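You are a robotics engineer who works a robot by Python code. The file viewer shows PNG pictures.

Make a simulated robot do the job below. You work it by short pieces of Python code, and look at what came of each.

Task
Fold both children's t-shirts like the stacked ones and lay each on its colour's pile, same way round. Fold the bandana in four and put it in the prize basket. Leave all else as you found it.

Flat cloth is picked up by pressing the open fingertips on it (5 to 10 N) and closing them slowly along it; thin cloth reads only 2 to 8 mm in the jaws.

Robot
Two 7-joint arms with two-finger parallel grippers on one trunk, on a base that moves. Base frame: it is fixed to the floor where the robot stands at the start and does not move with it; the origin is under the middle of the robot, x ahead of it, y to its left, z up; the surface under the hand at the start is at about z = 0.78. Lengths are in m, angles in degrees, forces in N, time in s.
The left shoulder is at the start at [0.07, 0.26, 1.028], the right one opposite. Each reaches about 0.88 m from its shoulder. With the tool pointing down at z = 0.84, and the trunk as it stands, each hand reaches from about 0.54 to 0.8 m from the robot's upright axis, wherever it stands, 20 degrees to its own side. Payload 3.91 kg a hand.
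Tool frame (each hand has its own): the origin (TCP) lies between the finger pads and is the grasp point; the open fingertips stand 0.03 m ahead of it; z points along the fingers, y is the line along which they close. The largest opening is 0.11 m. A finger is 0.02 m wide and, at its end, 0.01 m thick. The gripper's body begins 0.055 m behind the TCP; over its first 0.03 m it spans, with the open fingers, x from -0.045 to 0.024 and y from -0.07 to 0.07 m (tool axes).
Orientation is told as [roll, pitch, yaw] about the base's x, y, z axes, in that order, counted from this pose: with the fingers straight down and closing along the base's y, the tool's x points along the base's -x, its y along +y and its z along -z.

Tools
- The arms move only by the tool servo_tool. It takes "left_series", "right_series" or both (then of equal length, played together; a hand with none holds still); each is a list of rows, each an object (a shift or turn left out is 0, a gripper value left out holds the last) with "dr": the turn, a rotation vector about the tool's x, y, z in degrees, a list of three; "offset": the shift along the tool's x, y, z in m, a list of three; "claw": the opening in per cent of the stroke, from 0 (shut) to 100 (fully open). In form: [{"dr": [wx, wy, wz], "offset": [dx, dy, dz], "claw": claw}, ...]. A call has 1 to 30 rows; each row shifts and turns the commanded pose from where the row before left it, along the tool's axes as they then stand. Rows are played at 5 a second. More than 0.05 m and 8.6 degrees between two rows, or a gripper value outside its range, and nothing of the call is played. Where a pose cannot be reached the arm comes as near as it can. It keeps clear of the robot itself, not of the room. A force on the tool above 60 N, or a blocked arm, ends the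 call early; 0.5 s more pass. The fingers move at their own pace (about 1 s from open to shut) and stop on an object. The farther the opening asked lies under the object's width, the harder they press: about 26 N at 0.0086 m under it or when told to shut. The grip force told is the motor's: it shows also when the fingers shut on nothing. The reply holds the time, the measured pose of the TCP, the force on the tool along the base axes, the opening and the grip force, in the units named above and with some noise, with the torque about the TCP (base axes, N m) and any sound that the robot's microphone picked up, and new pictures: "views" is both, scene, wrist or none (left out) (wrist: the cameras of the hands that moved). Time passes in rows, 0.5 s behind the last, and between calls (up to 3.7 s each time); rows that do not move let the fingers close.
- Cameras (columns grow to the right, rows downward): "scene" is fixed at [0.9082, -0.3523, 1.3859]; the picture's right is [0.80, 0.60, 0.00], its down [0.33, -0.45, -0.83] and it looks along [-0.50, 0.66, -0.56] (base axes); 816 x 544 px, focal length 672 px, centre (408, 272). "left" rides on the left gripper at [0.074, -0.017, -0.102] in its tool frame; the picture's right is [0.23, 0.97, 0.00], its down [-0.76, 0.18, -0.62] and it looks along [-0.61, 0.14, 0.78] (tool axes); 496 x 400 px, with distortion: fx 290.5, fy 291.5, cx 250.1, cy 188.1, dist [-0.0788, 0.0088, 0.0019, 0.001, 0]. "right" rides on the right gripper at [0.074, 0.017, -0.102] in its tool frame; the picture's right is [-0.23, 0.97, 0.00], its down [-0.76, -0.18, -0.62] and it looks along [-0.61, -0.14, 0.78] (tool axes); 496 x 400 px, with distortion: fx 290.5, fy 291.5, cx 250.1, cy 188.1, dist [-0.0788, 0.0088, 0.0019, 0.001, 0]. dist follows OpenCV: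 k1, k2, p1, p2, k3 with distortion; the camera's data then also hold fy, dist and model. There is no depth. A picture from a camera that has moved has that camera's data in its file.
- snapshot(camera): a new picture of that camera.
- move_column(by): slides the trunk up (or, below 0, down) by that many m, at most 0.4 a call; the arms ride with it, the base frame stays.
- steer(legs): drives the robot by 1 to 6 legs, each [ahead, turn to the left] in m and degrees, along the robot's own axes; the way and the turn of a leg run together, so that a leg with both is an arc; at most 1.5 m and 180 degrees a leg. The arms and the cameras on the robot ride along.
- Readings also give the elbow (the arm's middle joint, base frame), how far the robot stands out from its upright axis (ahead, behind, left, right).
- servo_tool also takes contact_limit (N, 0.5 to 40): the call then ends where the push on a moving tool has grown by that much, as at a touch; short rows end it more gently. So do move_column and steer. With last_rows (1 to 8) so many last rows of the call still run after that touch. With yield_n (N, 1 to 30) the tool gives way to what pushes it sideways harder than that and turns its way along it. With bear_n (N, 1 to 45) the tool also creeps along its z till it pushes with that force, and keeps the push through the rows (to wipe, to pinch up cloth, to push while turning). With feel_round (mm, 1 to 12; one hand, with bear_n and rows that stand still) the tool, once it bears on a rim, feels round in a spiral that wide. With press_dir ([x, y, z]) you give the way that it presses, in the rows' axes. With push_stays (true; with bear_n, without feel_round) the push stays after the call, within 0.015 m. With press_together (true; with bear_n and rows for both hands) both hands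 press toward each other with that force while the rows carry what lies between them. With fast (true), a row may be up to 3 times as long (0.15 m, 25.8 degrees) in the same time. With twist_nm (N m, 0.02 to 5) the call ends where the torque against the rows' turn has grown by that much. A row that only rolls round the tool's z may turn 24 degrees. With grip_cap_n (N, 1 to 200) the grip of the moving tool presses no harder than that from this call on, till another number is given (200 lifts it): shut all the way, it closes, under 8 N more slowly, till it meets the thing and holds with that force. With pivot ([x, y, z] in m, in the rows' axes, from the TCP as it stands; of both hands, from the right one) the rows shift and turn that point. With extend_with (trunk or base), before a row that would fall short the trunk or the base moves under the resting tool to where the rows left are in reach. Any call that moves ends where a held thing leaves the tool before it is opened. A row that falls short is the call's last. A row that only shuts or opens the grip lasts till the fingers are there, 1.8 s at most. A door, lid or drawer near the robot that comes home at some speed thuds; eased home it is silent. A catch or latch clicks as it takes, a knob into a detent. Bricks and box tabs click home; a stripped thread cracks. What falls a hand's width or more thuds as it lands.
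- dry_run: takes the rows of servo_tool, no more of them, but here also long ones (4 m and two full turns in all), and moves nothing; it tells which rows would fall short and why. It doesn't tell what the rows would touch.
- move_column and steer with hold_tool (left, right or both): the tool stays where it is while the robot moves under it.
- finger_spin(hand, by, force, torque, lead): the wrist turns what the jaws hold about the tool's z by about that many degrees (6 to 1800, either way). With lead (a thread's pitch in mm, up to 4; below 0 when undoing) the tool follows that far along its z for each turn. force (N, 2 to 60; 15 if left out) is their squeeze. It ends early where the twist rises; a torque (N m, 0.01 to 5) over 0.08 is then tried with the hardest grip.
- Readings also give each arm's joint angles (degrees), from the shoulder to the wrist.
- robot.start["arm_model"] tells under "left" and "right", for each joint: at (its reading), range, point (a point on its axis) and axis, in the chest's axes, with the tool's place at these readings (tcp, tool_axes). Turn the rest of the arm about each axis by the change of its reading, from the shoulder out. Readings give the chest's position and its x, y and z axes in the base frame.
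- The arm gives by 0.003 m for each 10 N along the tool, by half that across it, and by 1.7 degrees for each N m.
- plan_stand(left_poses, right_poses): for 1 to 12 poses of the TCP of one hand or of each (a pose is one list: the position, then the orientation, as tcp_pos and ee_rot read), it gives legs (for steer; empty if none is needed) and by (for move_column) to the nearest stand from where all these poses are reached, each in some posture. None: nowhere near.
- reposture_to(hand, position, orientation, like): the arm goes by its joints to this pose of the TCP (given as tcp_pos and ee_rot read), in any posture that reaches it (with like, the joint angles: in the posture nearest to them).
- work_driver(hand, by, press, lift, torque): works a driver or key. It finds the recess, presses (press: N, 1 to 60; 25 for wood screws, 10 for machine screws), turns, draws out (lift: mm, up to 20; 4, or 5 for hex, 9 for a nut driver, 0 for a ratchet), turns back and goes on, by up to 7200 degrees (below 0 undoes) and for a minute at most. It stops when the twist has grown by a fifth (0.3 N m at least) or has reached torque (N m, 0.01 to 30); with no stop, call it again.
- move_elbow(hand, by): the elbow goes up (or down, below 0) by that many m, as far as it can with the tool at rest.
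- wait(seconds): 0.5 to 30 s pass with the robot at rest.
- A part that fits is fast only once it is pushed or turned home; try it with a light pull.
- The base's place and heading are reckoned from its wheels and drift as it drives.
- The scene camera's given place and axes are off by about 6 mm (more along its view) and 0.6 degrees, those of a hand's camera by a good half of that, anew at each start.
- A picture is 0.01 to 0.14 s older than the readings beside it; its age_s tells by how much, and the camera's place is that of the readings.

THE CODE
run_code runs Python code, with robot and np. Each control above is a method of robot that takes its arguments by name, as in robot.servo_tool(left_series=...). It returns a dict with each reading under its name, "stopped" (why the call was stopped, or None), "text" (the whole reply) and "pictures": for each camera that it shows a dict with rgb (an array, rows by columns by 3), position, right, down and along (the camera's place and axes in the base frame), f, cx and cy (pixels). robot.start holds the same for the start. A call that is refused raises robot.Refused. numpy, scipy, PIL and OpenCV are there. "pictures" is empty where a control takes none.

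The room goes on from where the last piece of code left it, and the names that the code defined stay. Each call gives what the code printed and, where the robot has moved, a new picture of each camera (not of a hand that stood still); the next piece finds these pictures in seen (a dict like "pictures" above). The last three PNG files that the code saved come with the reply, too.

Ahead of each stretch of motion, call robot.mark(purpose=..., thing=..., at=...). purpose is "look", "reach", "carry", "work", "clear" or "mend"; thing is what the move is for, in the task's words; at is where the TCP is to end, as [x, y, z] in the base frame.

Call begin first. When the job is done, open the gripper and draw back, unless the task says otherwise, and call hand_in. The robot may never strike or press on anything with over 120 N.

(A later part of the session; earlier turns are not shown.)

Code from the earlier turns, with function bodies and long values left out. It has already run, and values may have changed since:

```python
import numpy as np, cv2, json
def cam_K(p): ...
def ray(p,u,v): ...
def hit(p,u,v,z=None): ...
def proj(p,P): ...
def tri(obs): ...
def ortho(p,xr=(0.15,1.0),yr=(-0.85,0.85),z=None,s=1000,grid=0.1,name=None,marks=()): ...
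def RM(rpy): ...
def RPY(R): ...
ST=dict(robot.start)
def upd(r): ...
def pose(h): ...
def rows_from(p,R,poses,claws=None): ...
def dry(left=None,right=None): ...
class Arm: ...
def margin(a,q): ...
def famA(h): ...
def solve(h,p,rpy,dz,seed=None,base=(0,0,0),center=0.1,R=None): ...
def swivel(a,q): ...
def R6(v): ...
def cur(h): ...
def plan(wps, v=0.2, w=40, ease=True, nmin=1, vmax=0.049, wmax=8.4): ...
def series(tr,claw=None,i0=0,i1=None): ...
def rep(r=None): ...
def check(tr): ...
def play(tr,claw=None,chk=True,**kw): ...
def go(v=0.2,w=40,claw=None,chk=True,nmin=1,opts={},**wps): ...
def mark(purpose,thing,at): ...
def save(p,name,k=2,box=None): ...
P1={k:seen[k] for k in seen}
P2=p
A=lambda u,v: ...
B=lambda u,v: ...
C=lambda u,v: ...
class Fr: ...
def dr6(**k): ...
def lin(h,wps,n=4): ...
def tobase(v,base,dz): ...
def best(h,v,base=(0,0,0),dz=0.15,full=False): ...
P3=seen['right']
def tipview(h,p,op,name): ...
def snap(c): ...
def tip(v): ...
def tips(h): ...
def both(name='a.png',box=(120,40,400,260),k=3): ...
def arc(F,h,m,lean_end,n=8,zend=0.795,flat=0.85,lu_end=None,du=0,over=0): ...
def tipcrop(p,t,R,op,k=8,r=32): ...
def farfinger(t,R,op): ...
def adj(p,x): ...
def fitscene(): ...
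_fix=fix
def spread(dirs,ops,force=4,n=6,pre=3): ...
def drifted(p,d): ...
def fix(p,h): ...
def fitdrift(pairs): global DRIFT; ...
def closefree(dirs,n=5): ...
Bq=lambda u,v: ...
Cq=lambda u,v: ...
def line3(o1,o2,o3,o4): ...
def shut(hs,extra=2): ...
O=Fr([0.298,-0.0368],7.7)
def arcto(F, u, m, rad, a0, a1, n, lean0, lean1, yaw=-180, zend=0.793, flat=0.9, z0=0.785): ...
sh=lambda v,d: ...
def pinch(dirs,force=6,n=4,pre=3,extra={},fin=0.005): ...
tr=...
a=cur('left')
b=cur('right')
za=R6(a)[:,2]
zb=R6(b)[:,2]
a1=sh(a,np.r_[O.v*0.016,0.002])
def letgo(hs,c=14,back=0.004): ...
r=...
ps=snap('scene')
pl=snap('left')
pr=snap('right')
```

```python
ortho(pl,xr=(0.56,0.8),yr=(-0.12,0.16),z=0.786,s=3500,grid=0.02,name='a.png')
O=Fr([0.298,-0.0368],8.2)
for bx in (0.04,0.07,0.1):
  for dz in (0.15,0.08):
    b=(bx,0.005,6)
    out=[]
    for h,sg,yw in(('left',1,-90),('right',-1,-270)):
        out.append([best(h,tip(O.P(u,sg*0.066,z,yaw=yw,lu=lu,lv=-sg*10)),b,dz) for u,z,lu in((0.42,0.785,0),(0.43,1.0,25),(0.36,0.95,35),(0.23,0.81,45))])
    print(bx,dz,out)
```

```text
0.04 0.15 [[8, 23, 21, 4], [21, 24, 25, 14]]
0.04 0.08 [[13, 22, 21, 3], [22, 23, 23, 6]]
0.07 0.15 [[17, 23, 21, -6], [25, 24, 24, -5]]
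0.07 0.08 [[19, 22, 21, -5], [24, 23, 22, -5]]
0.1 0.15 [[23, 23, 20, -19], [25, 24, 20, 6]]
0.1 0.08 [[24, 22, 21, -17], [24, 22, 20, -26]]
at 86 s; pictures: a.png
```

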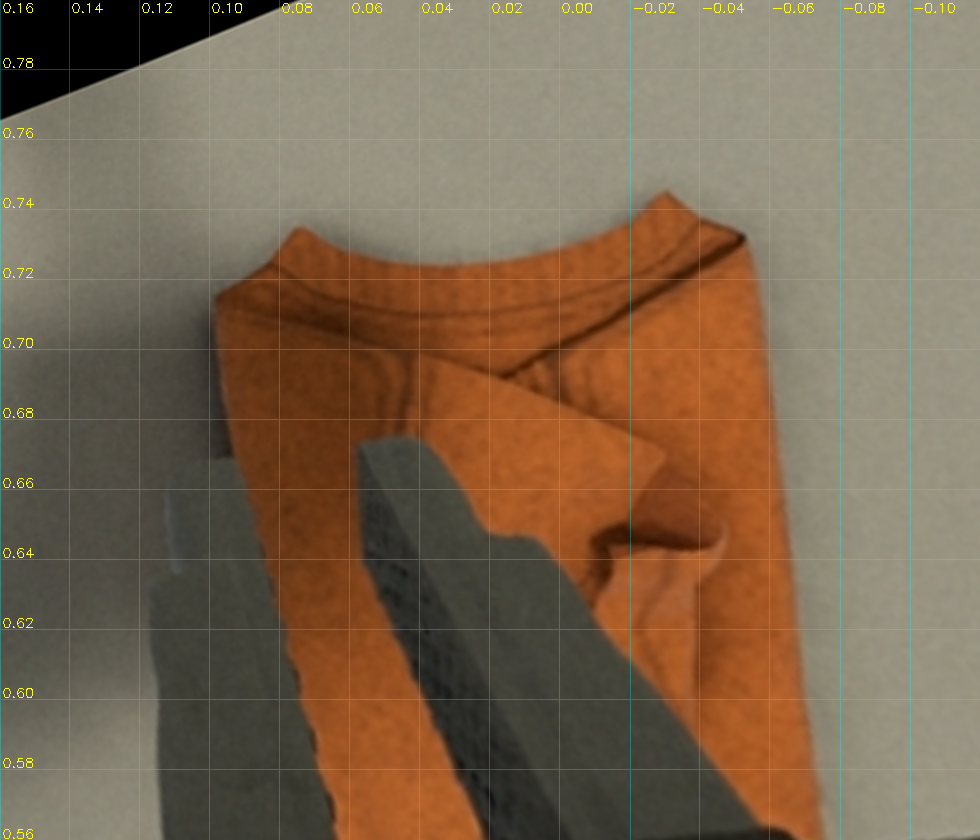

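```python
F1=_fix(P1['right'],'right');F2=_fix(P2,'right');F3=_fix(P3,'right')
A=lambda u,v:(F1,u/8-.5,140+v/8-.5)
B=lambda u,v:(F2,155+u/7-.5,90+v/7-.5)
C=lambda u,v:(F2,320+u/7-.5,v/7-.5)
for n,a,b in (('kite top',(318,660),(730,510)),('kite tail',(228,495),(475,525)),('neckR',(300,815),(982,620)),('shR',(135,778),(905,755)),('cornerNL',(372,235),(100,272)),('text',(338,420),(345,365))):
    print(n,tri([A(*a),B(*b)]))
for z in (0.81,0.82,0.83):
    c=np.array([hit(*B(*a),z=z) for a in((100,272),(918,150),(905,755),(222,855),(1002,287),(982,620))]);print(z,c[:4].mean(0).round(3),np.linalg.norm(c[0]-c[3]),np.linalg.norm(c[1]-c[2]),np.linalg.norm((c[0]+c[3])/2-(c[4]+c[5])/2),np.linalg.norm(c[4]-c[5]))
ortho(F3,xr=(0.35,0.75),yr=(-0.75,-0.35),z=0.825,s=2200,grid=0.05,name='a.png')
```

```text
kite top (array([ 0.58046473, -0.53904216,  0.84434745]), [0.002330331240484761, 0.0023303312404845296])
kite tail (array([ 0.51906142, -0.52013106,  0.84616934]), [0.0017615213993202586, 0.001761521399320165])
neckR (array([ 0.6397308 , -0.59737672,  0.84093305]), [0.0015545571465032468, 0.001554557146503578])
shR (array([ 0.61043695, -0.63282955,  0.84521205]), [0.0025726547171334227, 0.0025726547171335146])
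cornerNL (array([ 0.45840703, -0.43148171,  0.83917919]), [0.0005850742954642683, 0.000585074295464149])
text (array([ 0.50288668, -0.46811523,  0.84832211]), [0.002182270688121127, 0.002182270688121124])
0.81 [ 0.534 -0.55   0.81 ] 0.18323570991369798 0.19009670103996024 0.22601986871406332 0.10464072600088371
0.82 [ 0.534 -0.543  0.82 ] 0.17930495161668 0.18601876129120434 0.22117130794685724 0.10239598122854823
0.83 [ 0.535 -0.537  0.83 ] 0.17537419331966195 0.1819408215424483 0.21632274717965094 0.10015123645621264
at 86 s; pictures: a.png
```

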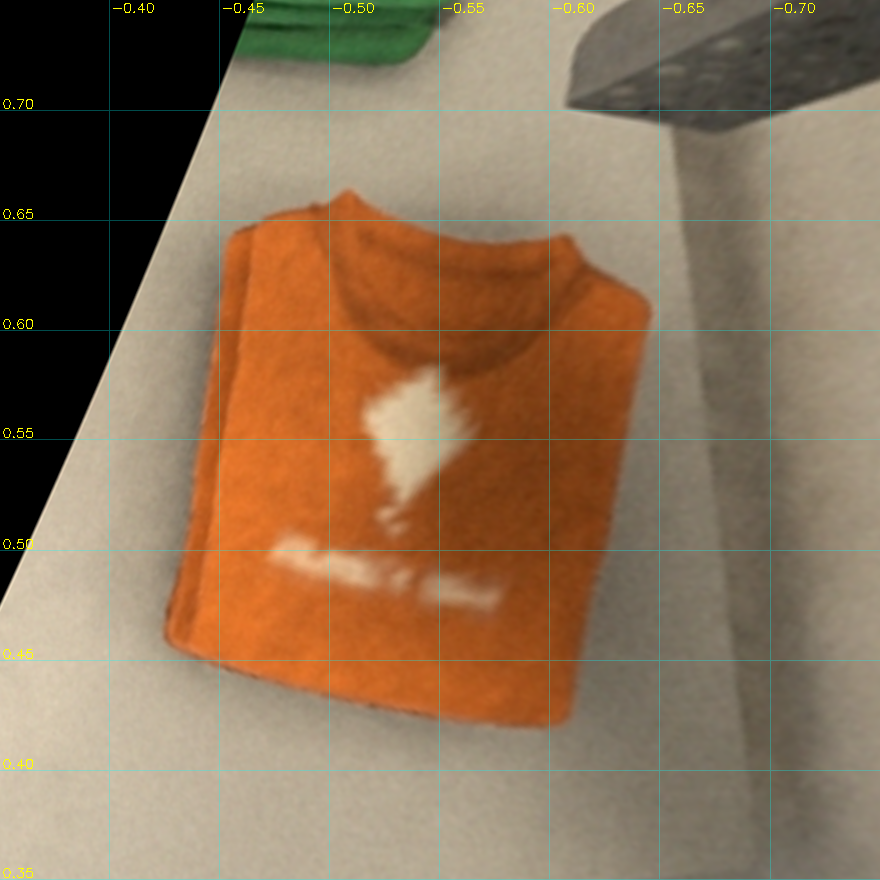

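```python
save(pl,'a.png',9,(270,130,380,250));save(ps,'b.png',8,(320,440,460,544))
```

```text
at 86 s; pictures: a.png, b.png
```

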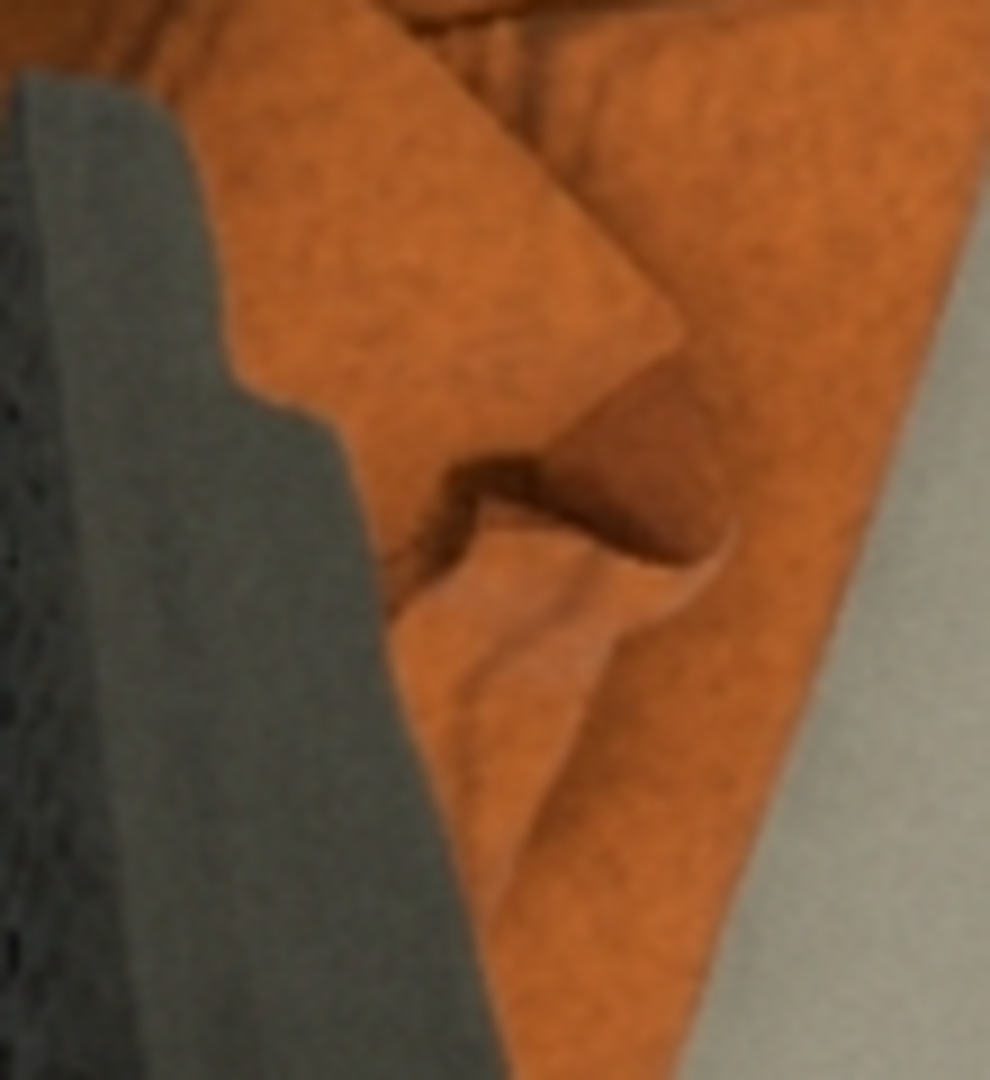

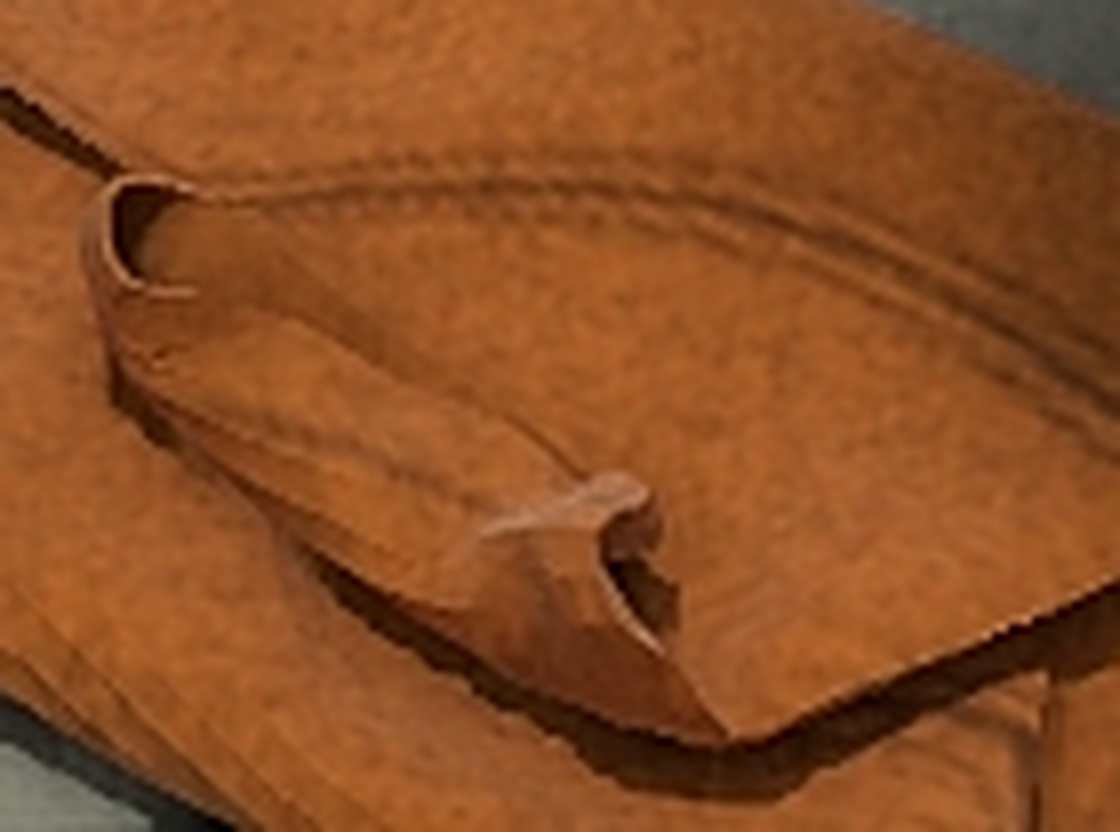

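```python
Bq=lambda u,v:(pl,270+u/9-.5,130+v/9-.5);Cq=lambda u,v:(ps,320+u/8-.5,440+v/8-.5)
for n,a,b in (('tip',(480,500),(660,545)),('bend',(685,340),(730,740)),('top',(590,545),(610,520)),('side',(735,530),(660,650))): print(n,tri([Bq(*a),Cq(*b)]))
b=(0.0028,0.0036,4)
for v in ([0.64,-0.012,0.808,-172,8,0],[0.62,0.11,0.95,-172,15,25],[0.63,-0.03,0.805,-172,5,42]): print(best('right',tip(v),b))
```

```text
tip (array([ 0.64661037, -0.00581454,  0.80168905]), [0.00046355429074553493, 0.0004635542907454962])
bend (array([ 0.67073364, -0.02214076,  0.80074303]), [7.597795063364058e-05, 7.597795063355195e-05])
top (array([ 0.64658868, -0.01414079,  0.81447466]), [0.0007961694078765244, 0.000796169407876624])
side (array([ 0.65848091, -0.02651385,  0.81640931]), [0.004327075856162844, 0.004327075856162794])
22
28
47
at 86 s; pictures: none, as the robot has not moved
```

```python
T=Fr([0.740,0.0215],6.0)
g=np.array([0.641,-0.016,0.805,-174,4,0])
mark('mend','orange t-shirt, widen the left fold',tip(g))
r=go(v=0.18,left=[[0.63,0.2,0.97,-140,15,0],[0.62,0.3,0.98,-100,10,-5],[0.62,0.3,0.98,-90,10,-5]],right=[[0.55,-0.08,0.93,-173,8,5],tip(g+[0,0,0.045,0,0,0]),tip(g)],claw={'right':35});rep(r)
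r=shut(['right']);rep(r)
u0=T.inv(tips('right'))[0];print(T.inv(tips('right')))
R=[tip(T.P(u0,v,z,lu=8,lv=lv)) for v,z,lv in((-0.015,0.85,8),(0.04,0.888,18),(0.10,0.903,25),(0.128,0.898,28))]
r=go(v=0.1,right=R);rep(r)
ps=snap('scene');save(ps,'c.png',3,(60,270,540,544))
```

```text
left [  0.62    0.3     0.982 -90.28   10.154  -4.775] F [-0.1, 0.0, 0.5] op 0.0158 g 0.2 q [106.6, 29.8, -109.7, 80.6, -70.5, 11.8, 48.1]
right [   0.639   -0.017    0.835 -174.003    3.889    0.308] F [0.2, 0.2, -0.2] op 0.0382 g 0.0 q [93.7, -4.7, -124.6, 55.5, -60.2, 18.6, -26.9]
t 89.1 base [0.0028, 0.0036, 4.0] chest [0.0001, -0.0001, 1.1788] stopped None
  > left joints allow a turn about the tool's z of: [230.0, -130.0]
  > right joints allow a turn about the tool's z of: [220.0, -160.0]
left [  0.62    0.3     0.981 -90.384  10.045  -4.792] F [-0.1, 0.2, 0.4] op 0.0158 g 0.0 q [106.6, 29.8, -109.7, 80.6, -70.5, 11.8, 48.0]
right [   0.639   -0.017    0.835 -174.103    3.89     0.301] F [0.0, -0.1, 0.0] op 0.0037 g 26.3 q [93.7, -4.7, -124.7, 55.5, -60.2, 18.6, -26.9]
t 90.2 base [0.0028, 0.0036, 4.0] chest [0.0003, 0.0002, 1.1788] stopped None
  > right joints allow a turn about the tool's z of: [220.0, -160.0]
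[-0.10203289 -0.02782945]
left [  0.62    0.3     0.981 -90.384  10.045  -4.792] F [0.0, 0.1, 0.5] op 0.0158 g 0.0 q [106.8, 29.8, -109.7, 80.5, -70.7, 12.0, 48.0]
right [   0.622    0.125    0.924 -174.12     5.321   28.611] F [0.1, 0.5, -0.1] op 0.0037 g 25.6 q [95.4, -1.0, -107.6, 64.2, -46.4, 15.6, -18.8]
t 92.9 base [0.0028, 0.0036, 4.0] chest [0.0003, 0.0004, 1.1769] stopped None
  > right joints allow a turn about the tool's z of: [220.0, -180.0]
at 93 s; pictures: scene, right, left, c.png
```

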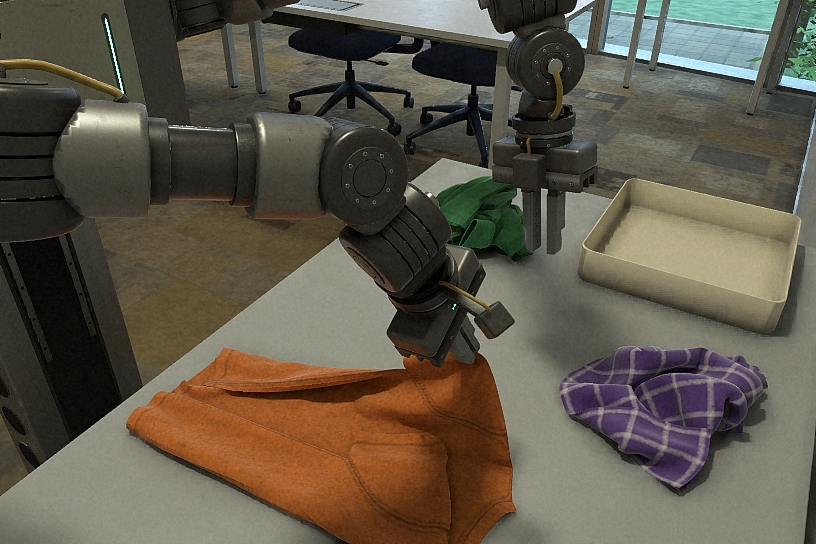

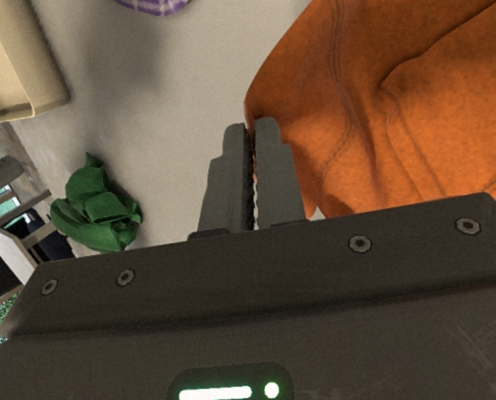

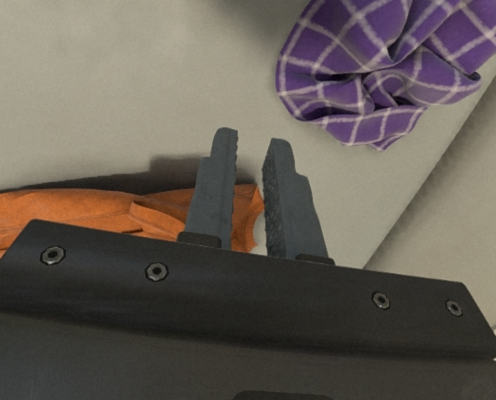

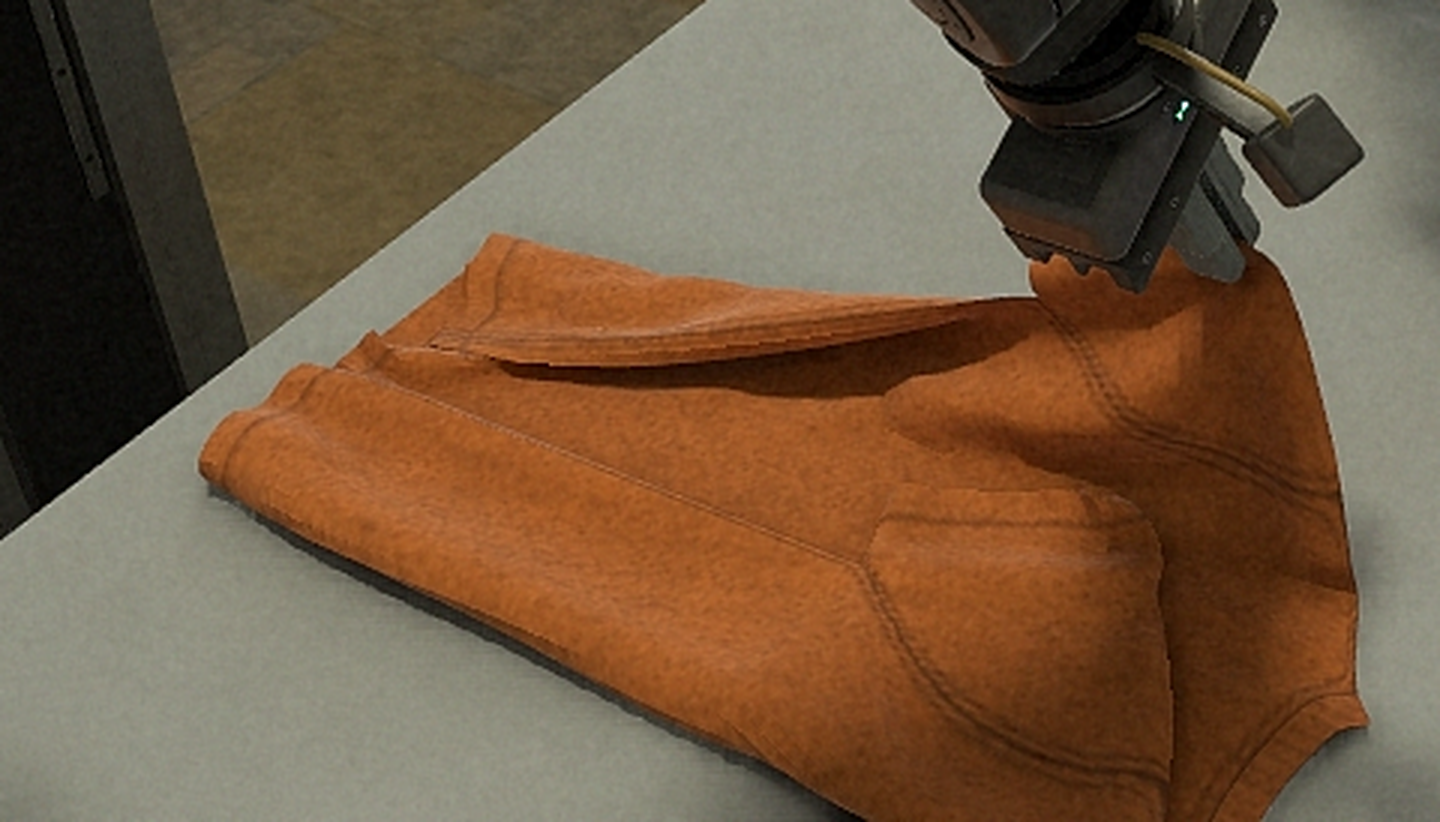

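```python
u0=-0.108
R=[tip(T.P(u0,v,z,lu=lu,lv=lv)) for v,z,lu,lv in((0.165,0.88,10,32),(0.195,0.852,12,36),(0.165,0.878,10,36),(0.11,0.895,8,36),(0.055,0.878,6,38),(0.015,0.84,4,41),(0.0,0.807,3,44))]
tr=plan({'right':R},v=0.11);print(check(tr))
r=play(tr);rep(r)
ps=snap('scene');save(ps,'c.png',3,(60,270,540,544));pl=snap('left');pr=snap('right')
ortho(ps,xr=(0.2,0.8),yr=(-0.2,0.2),z=0.79,s=1800,grid=0.05,name='b.png')
```

```text
every row is in reach
left [  0.62    0.3     0.981 -90.384  10.045  -4.792] F [0.0, 0.2, 0.5] op 0.0158 g 0.1 q [106.7, 29.8, -109.7, 80.5, -70.7, 11.9, 48.0]
right [   0.634   -0.011    0.828 -174.257   -1.514   43.735] F [0.3, 0.4, -0.3] op 0.0036 g 25.9 q [81.6, 19.7, -107.7, 67.2, -31.5, 26.4, -34.2]
t 97.2 base [0.0028, 0.0036, 4.0] chest [0.0004, 0.0002, 1.1771] stopped None
  > right joints allow a turn about the tool's z of: [250.0, -160.0]
at 97 s; pictures: scene, right, c.png, b.png
```

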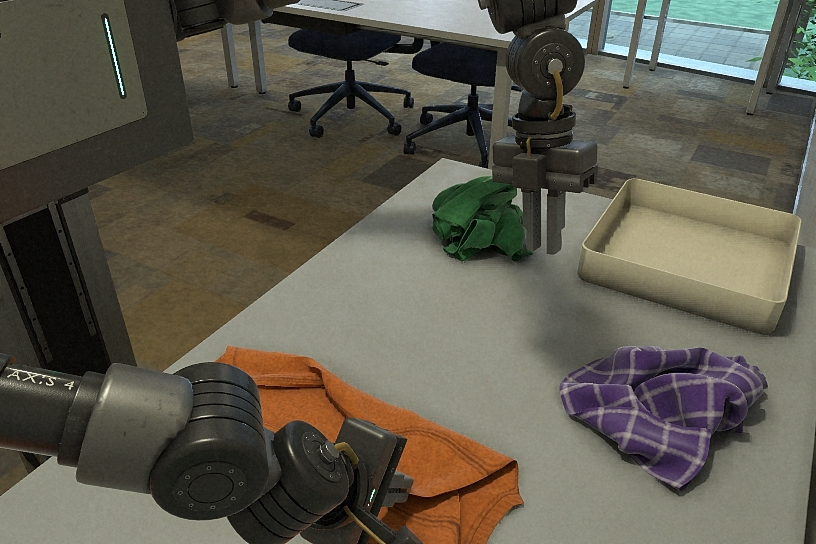

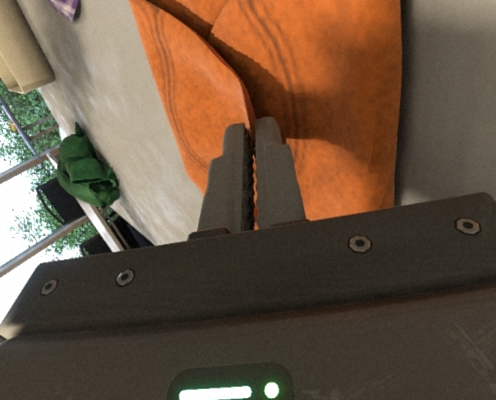

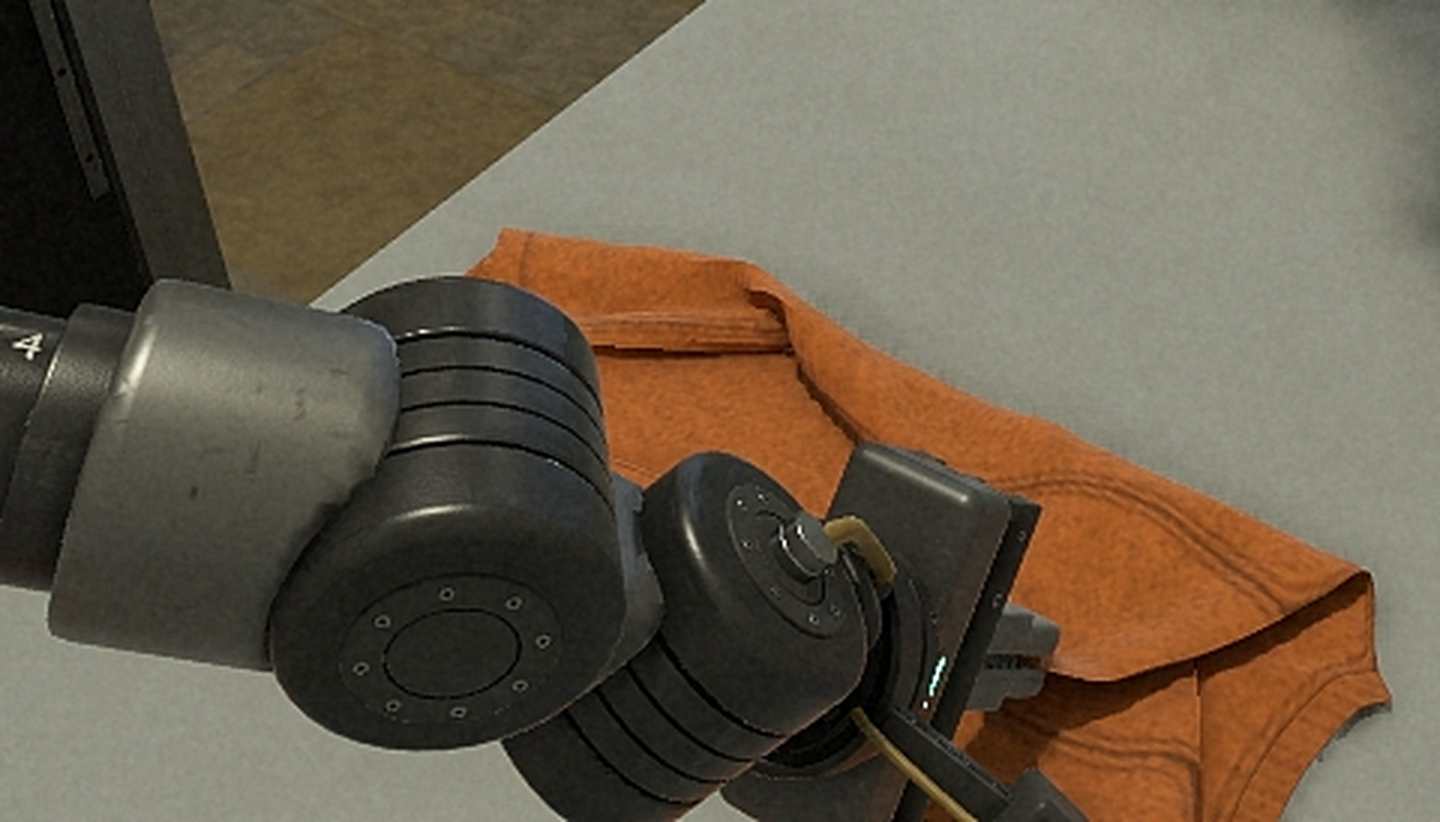

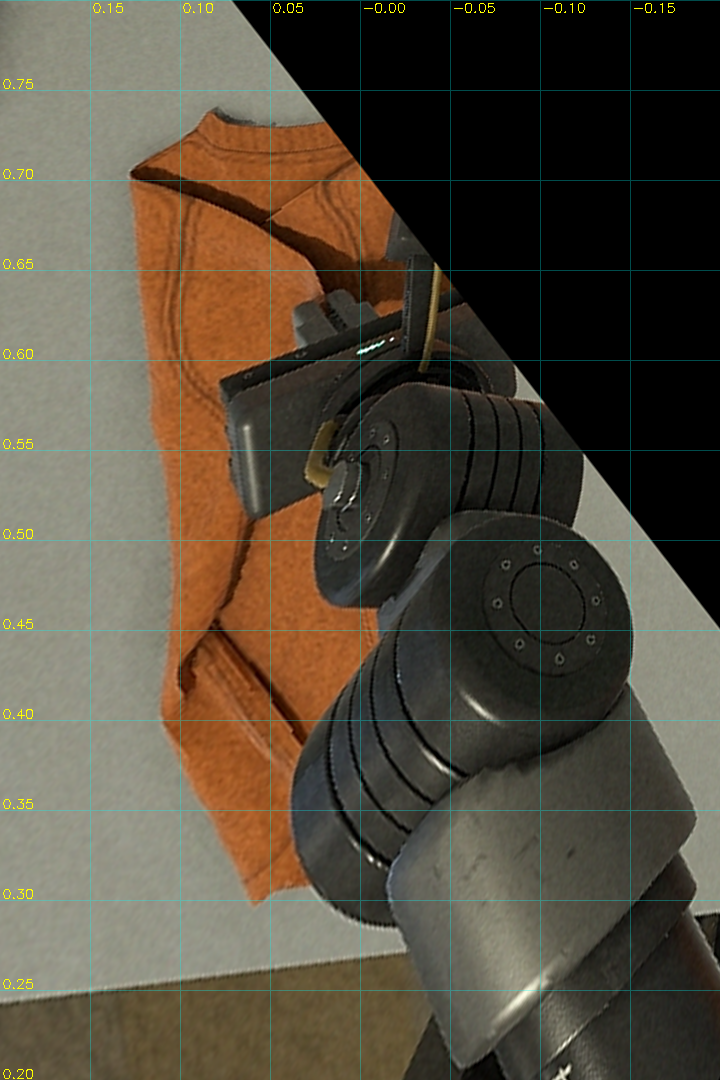

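```python
mark('mend','orange t-shirt, buckle in the left flap',[0.42,0.08,0.92])
r=go(v=0.2,left=[[0.42,0.09,0.92,-170,8,-8]],claw={'left':32});rep(r)
ps=snap('scene');pl=snap('left');save(pl,'a.png',4,(100,0,496,270));save(ps,'c.png',5,(180,320,420,480))
ortho(pl,xr=(0.26,0.56),yr=(-0.14,0.16),z=0.79,s=3000,grid=0.02,name='b.png')
```

```text
left [   0.42     0.089    0.921 -170.027    7.953   -8.106] F [0.0, 0.7, 0.3] op 0.0348 g 0.1 q [104.1, 13.0, -107.9, 123.6, -64.6, -6.2, 25.2]
right [   0.633   -0.012    0.829 -174.26    -1.503   43.636] F [0.3, 0.8, -0.2] op 0.0036 g 26.2 q [81.6, 19.7, -107.6, 67.3, -31.5, 26.3, -34.2]
t 99.8 base [0.0028, 0.0036, 4.0] chest [0.0004, 0.0003, 1.1777] stopped None
  > left joints allow a turn about the tool's z of: [200.0, -140.0]
at 100 s; pictures: scene, left, a.png, c.png, b.png
```

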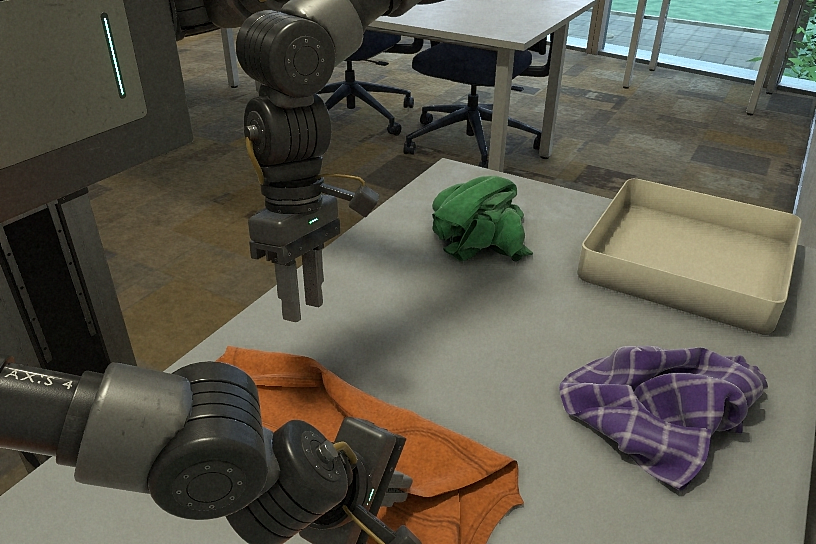

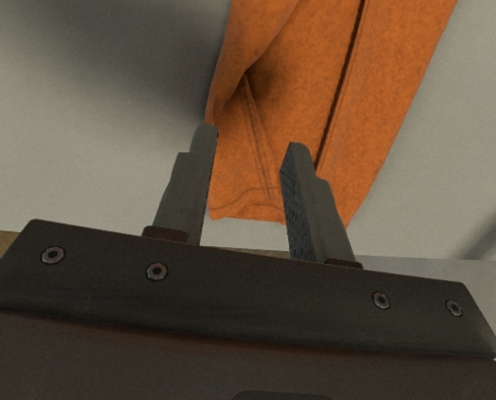

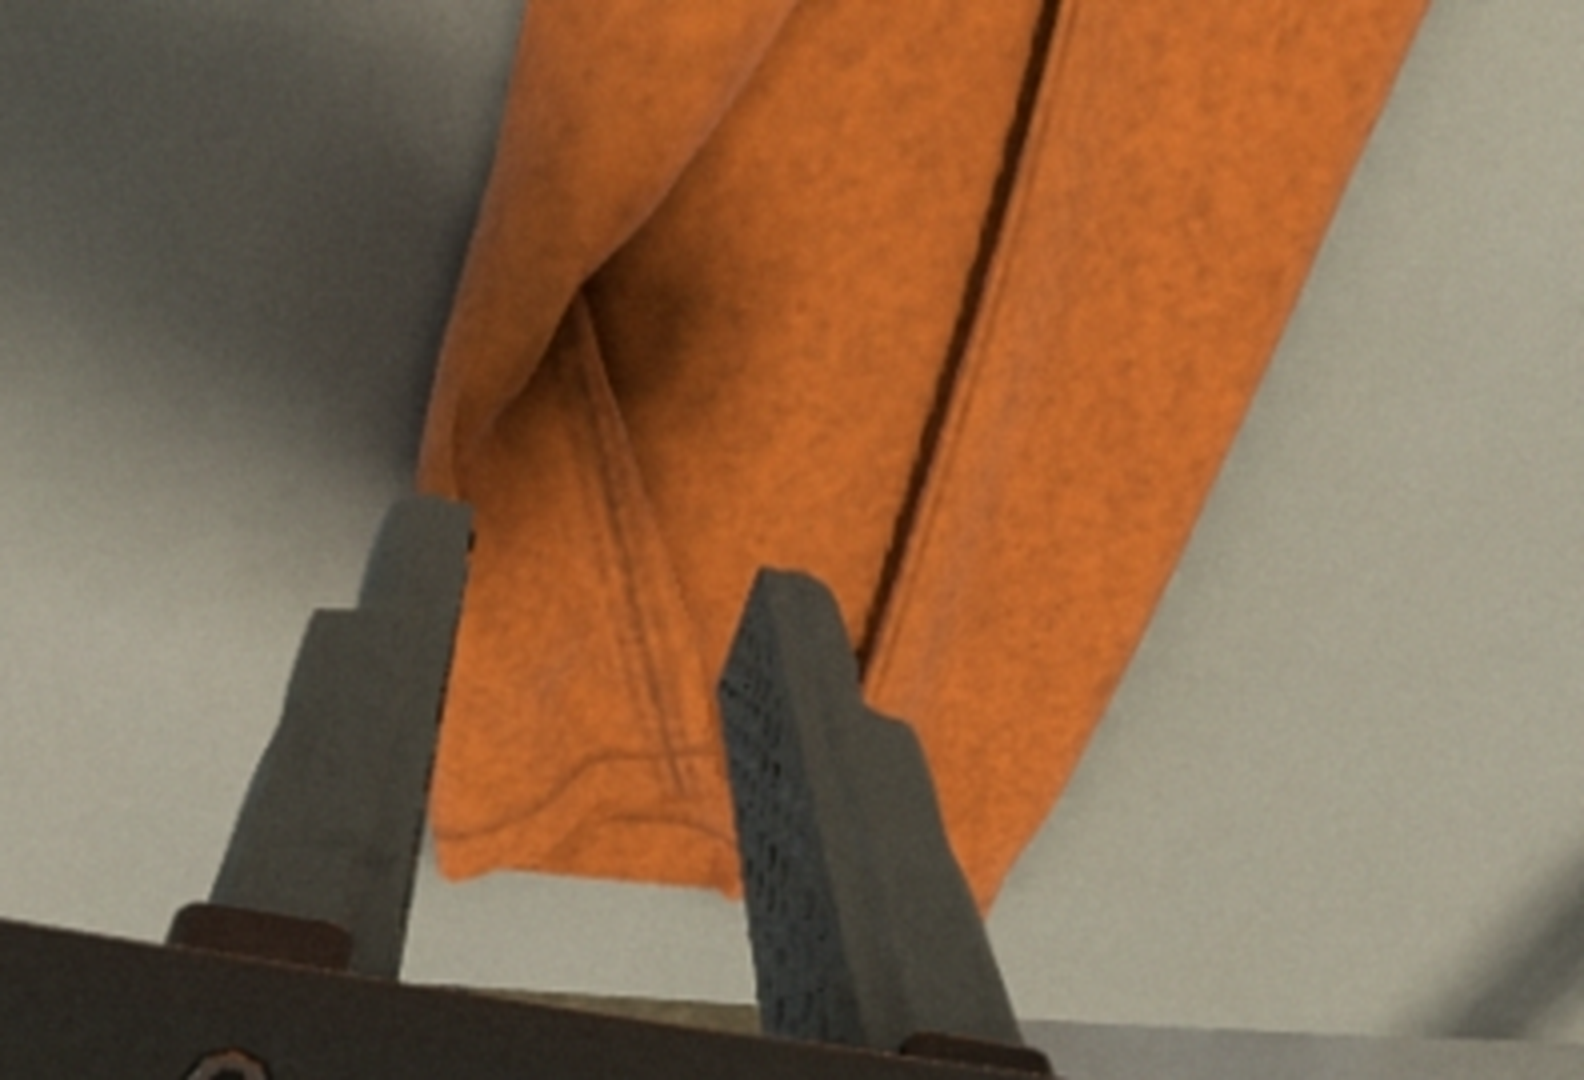

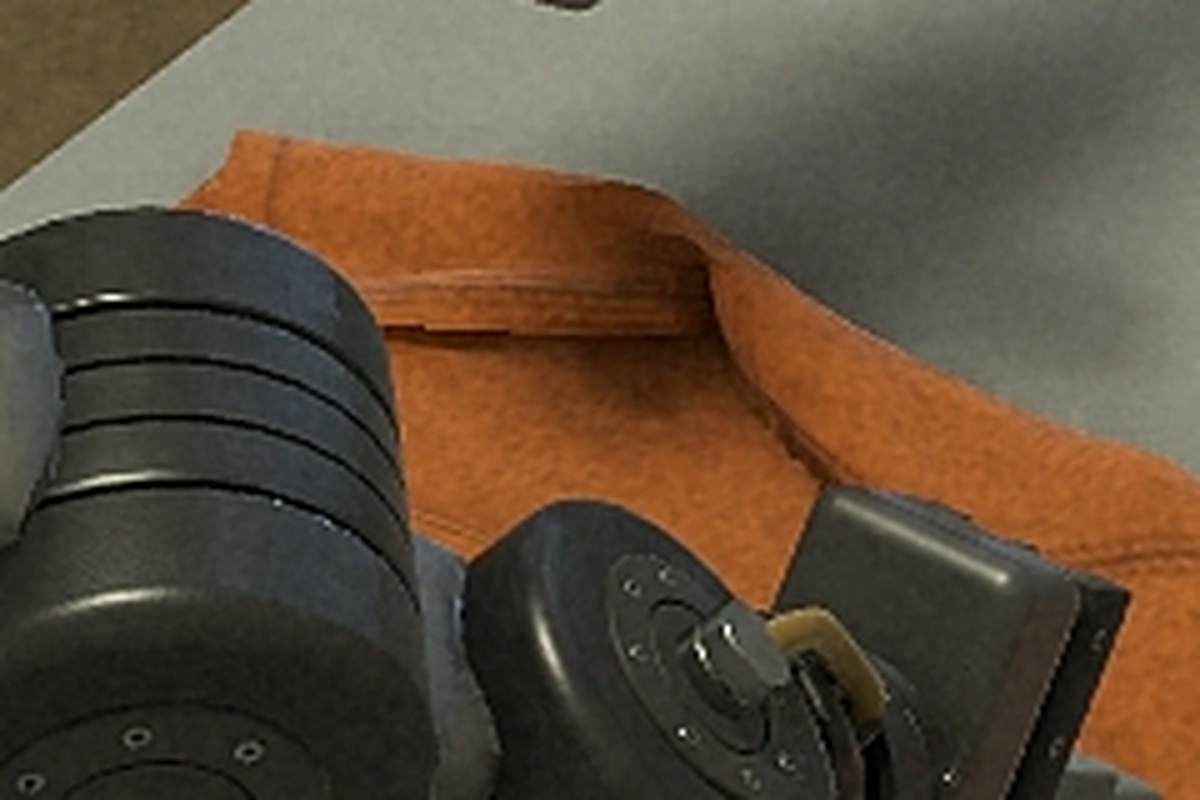

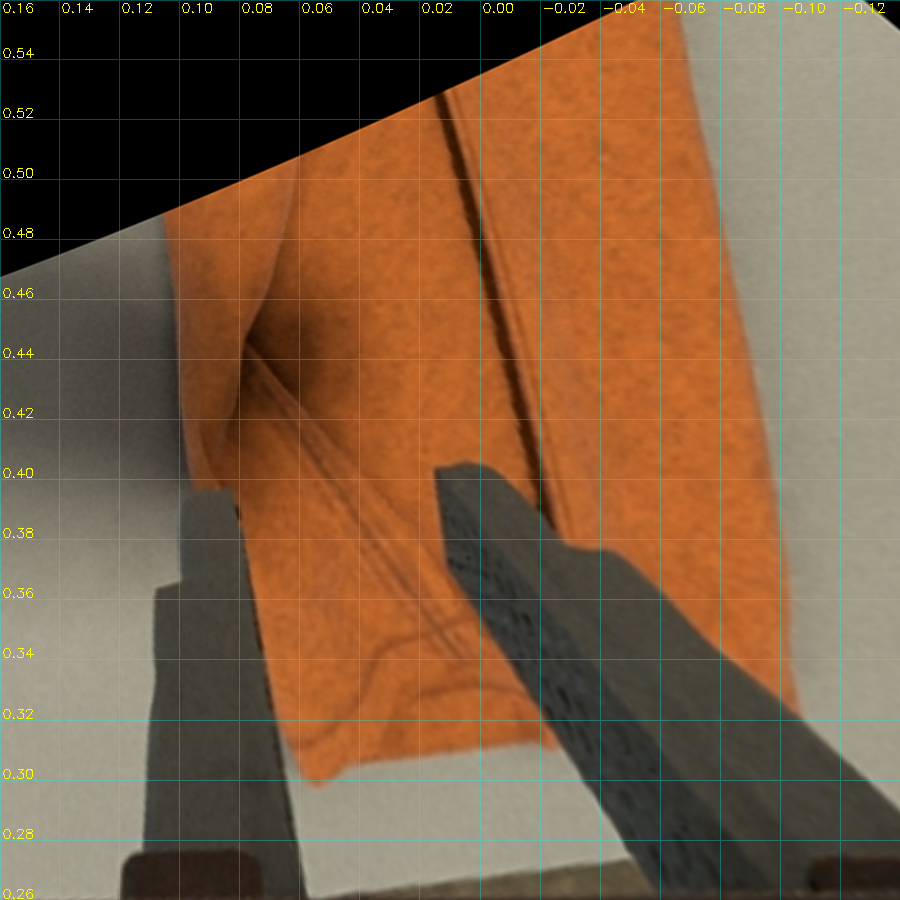

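```python
Bq=lambda u,v:(pl,100+u/4-.5,v/4-.5);Cq=lambda u,v:(ps,180+u/5-.5,320+v/5-.5)
print(line3(Bq(600,335),Bq(700,640),Cq(385,325),Cq(700,333)))
print(line3(Bq(600,470),Bq(680,780),Cq(370,292),Cq(700,278)))
print(tri([Bq(450,880),Cq(238,130)]))
```

```text
[[0.43948032 0.07105659 0.79044781]
 [0.38477518 0.02389756 0.79635756]]
[[0.41567649 0.06280941 0.79902172]
 [0.34517252 0.00970774 0.79259152]]
(array([0.30078983, 0.05616102, 0.79377663]), [0.00021068440028900335, 0.00021068440028896698])
at 100 s; pictures: none, as the robot has not moved
```

```python
g=np.array([0.362,0.012,0.7905,-145,0,0])
r=go(v=0.12,left=[tip(g+[0,0,0.04,0,0,0]),tip(g)],claw={'left':30});
r=shut(['left']);rep(r)
b=cur('right')
r=go(v=0.08,left=[tip([0.352,0.02,0.812,-152,0,0]),tip([0.335,0.028,0.825,-165,0,0])],right=[sh(b,[0,0.008,0.02]),sh(b,[0.0,0.022,0.045])]);rep(r)
ps=snap('scene');pl=snap('left');save(pl,'a.png',3,(100,0,496,270));save(ps,'c.png',4,(140,300,440,500))
```

```text
left [   0.363    0.012    0.82  -144.6     -0.058    0.082] F [-0.1, 0.0, 0.0] op 0.002 g 25.6 q [92.1, -6.9, -113.5, 110.2, -66.9, -6.0, 57.1]
right [   0.634   -0.012    0.828 -173.83    -2.088   44.002] F [0.3, 0.5, -0.2] op 0.0036 g 25.5 q [81.3, 19.4, -107.9, 66.2, -31.3, 27.5, -34.8]
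t 103.1 base [0.0028, 0.0036, 4.0] chest [0.0003, -0.0001, 1.1804] stopped None
  > left joints allow a turn about the tool's z of: [230.0, -110.0]
left [   0.334    0.028    0.855 -165.4      0.122   -0.072] F [0.3, -0.2, -0.2] op 0.002 g 25.9 q [96.7, -5.8, -111.1, 120.7, -67.9, -5.2, 45.1]
right [   0.634    0.01     0.874 -173.83    -2.088   44.002] F [0.3, 0.7, -0.1] op 0.0036 g 25.9 q [85.2, 18.5, -105.6, 69.2, -34.4, 26.3, -31.1]
t 104.6 base [0.0028, 0.0036, 4.0] chest [0.0005, -0.0003, 1.1804] stopped None
  > left joints allow a turn about the tool's z of: [220.0, -120.0]
  > right joints allow a turn about the tool's z of: [240.0, -170.0]
at 106 s; pictures: scene, right, left, a.png, c.png
```

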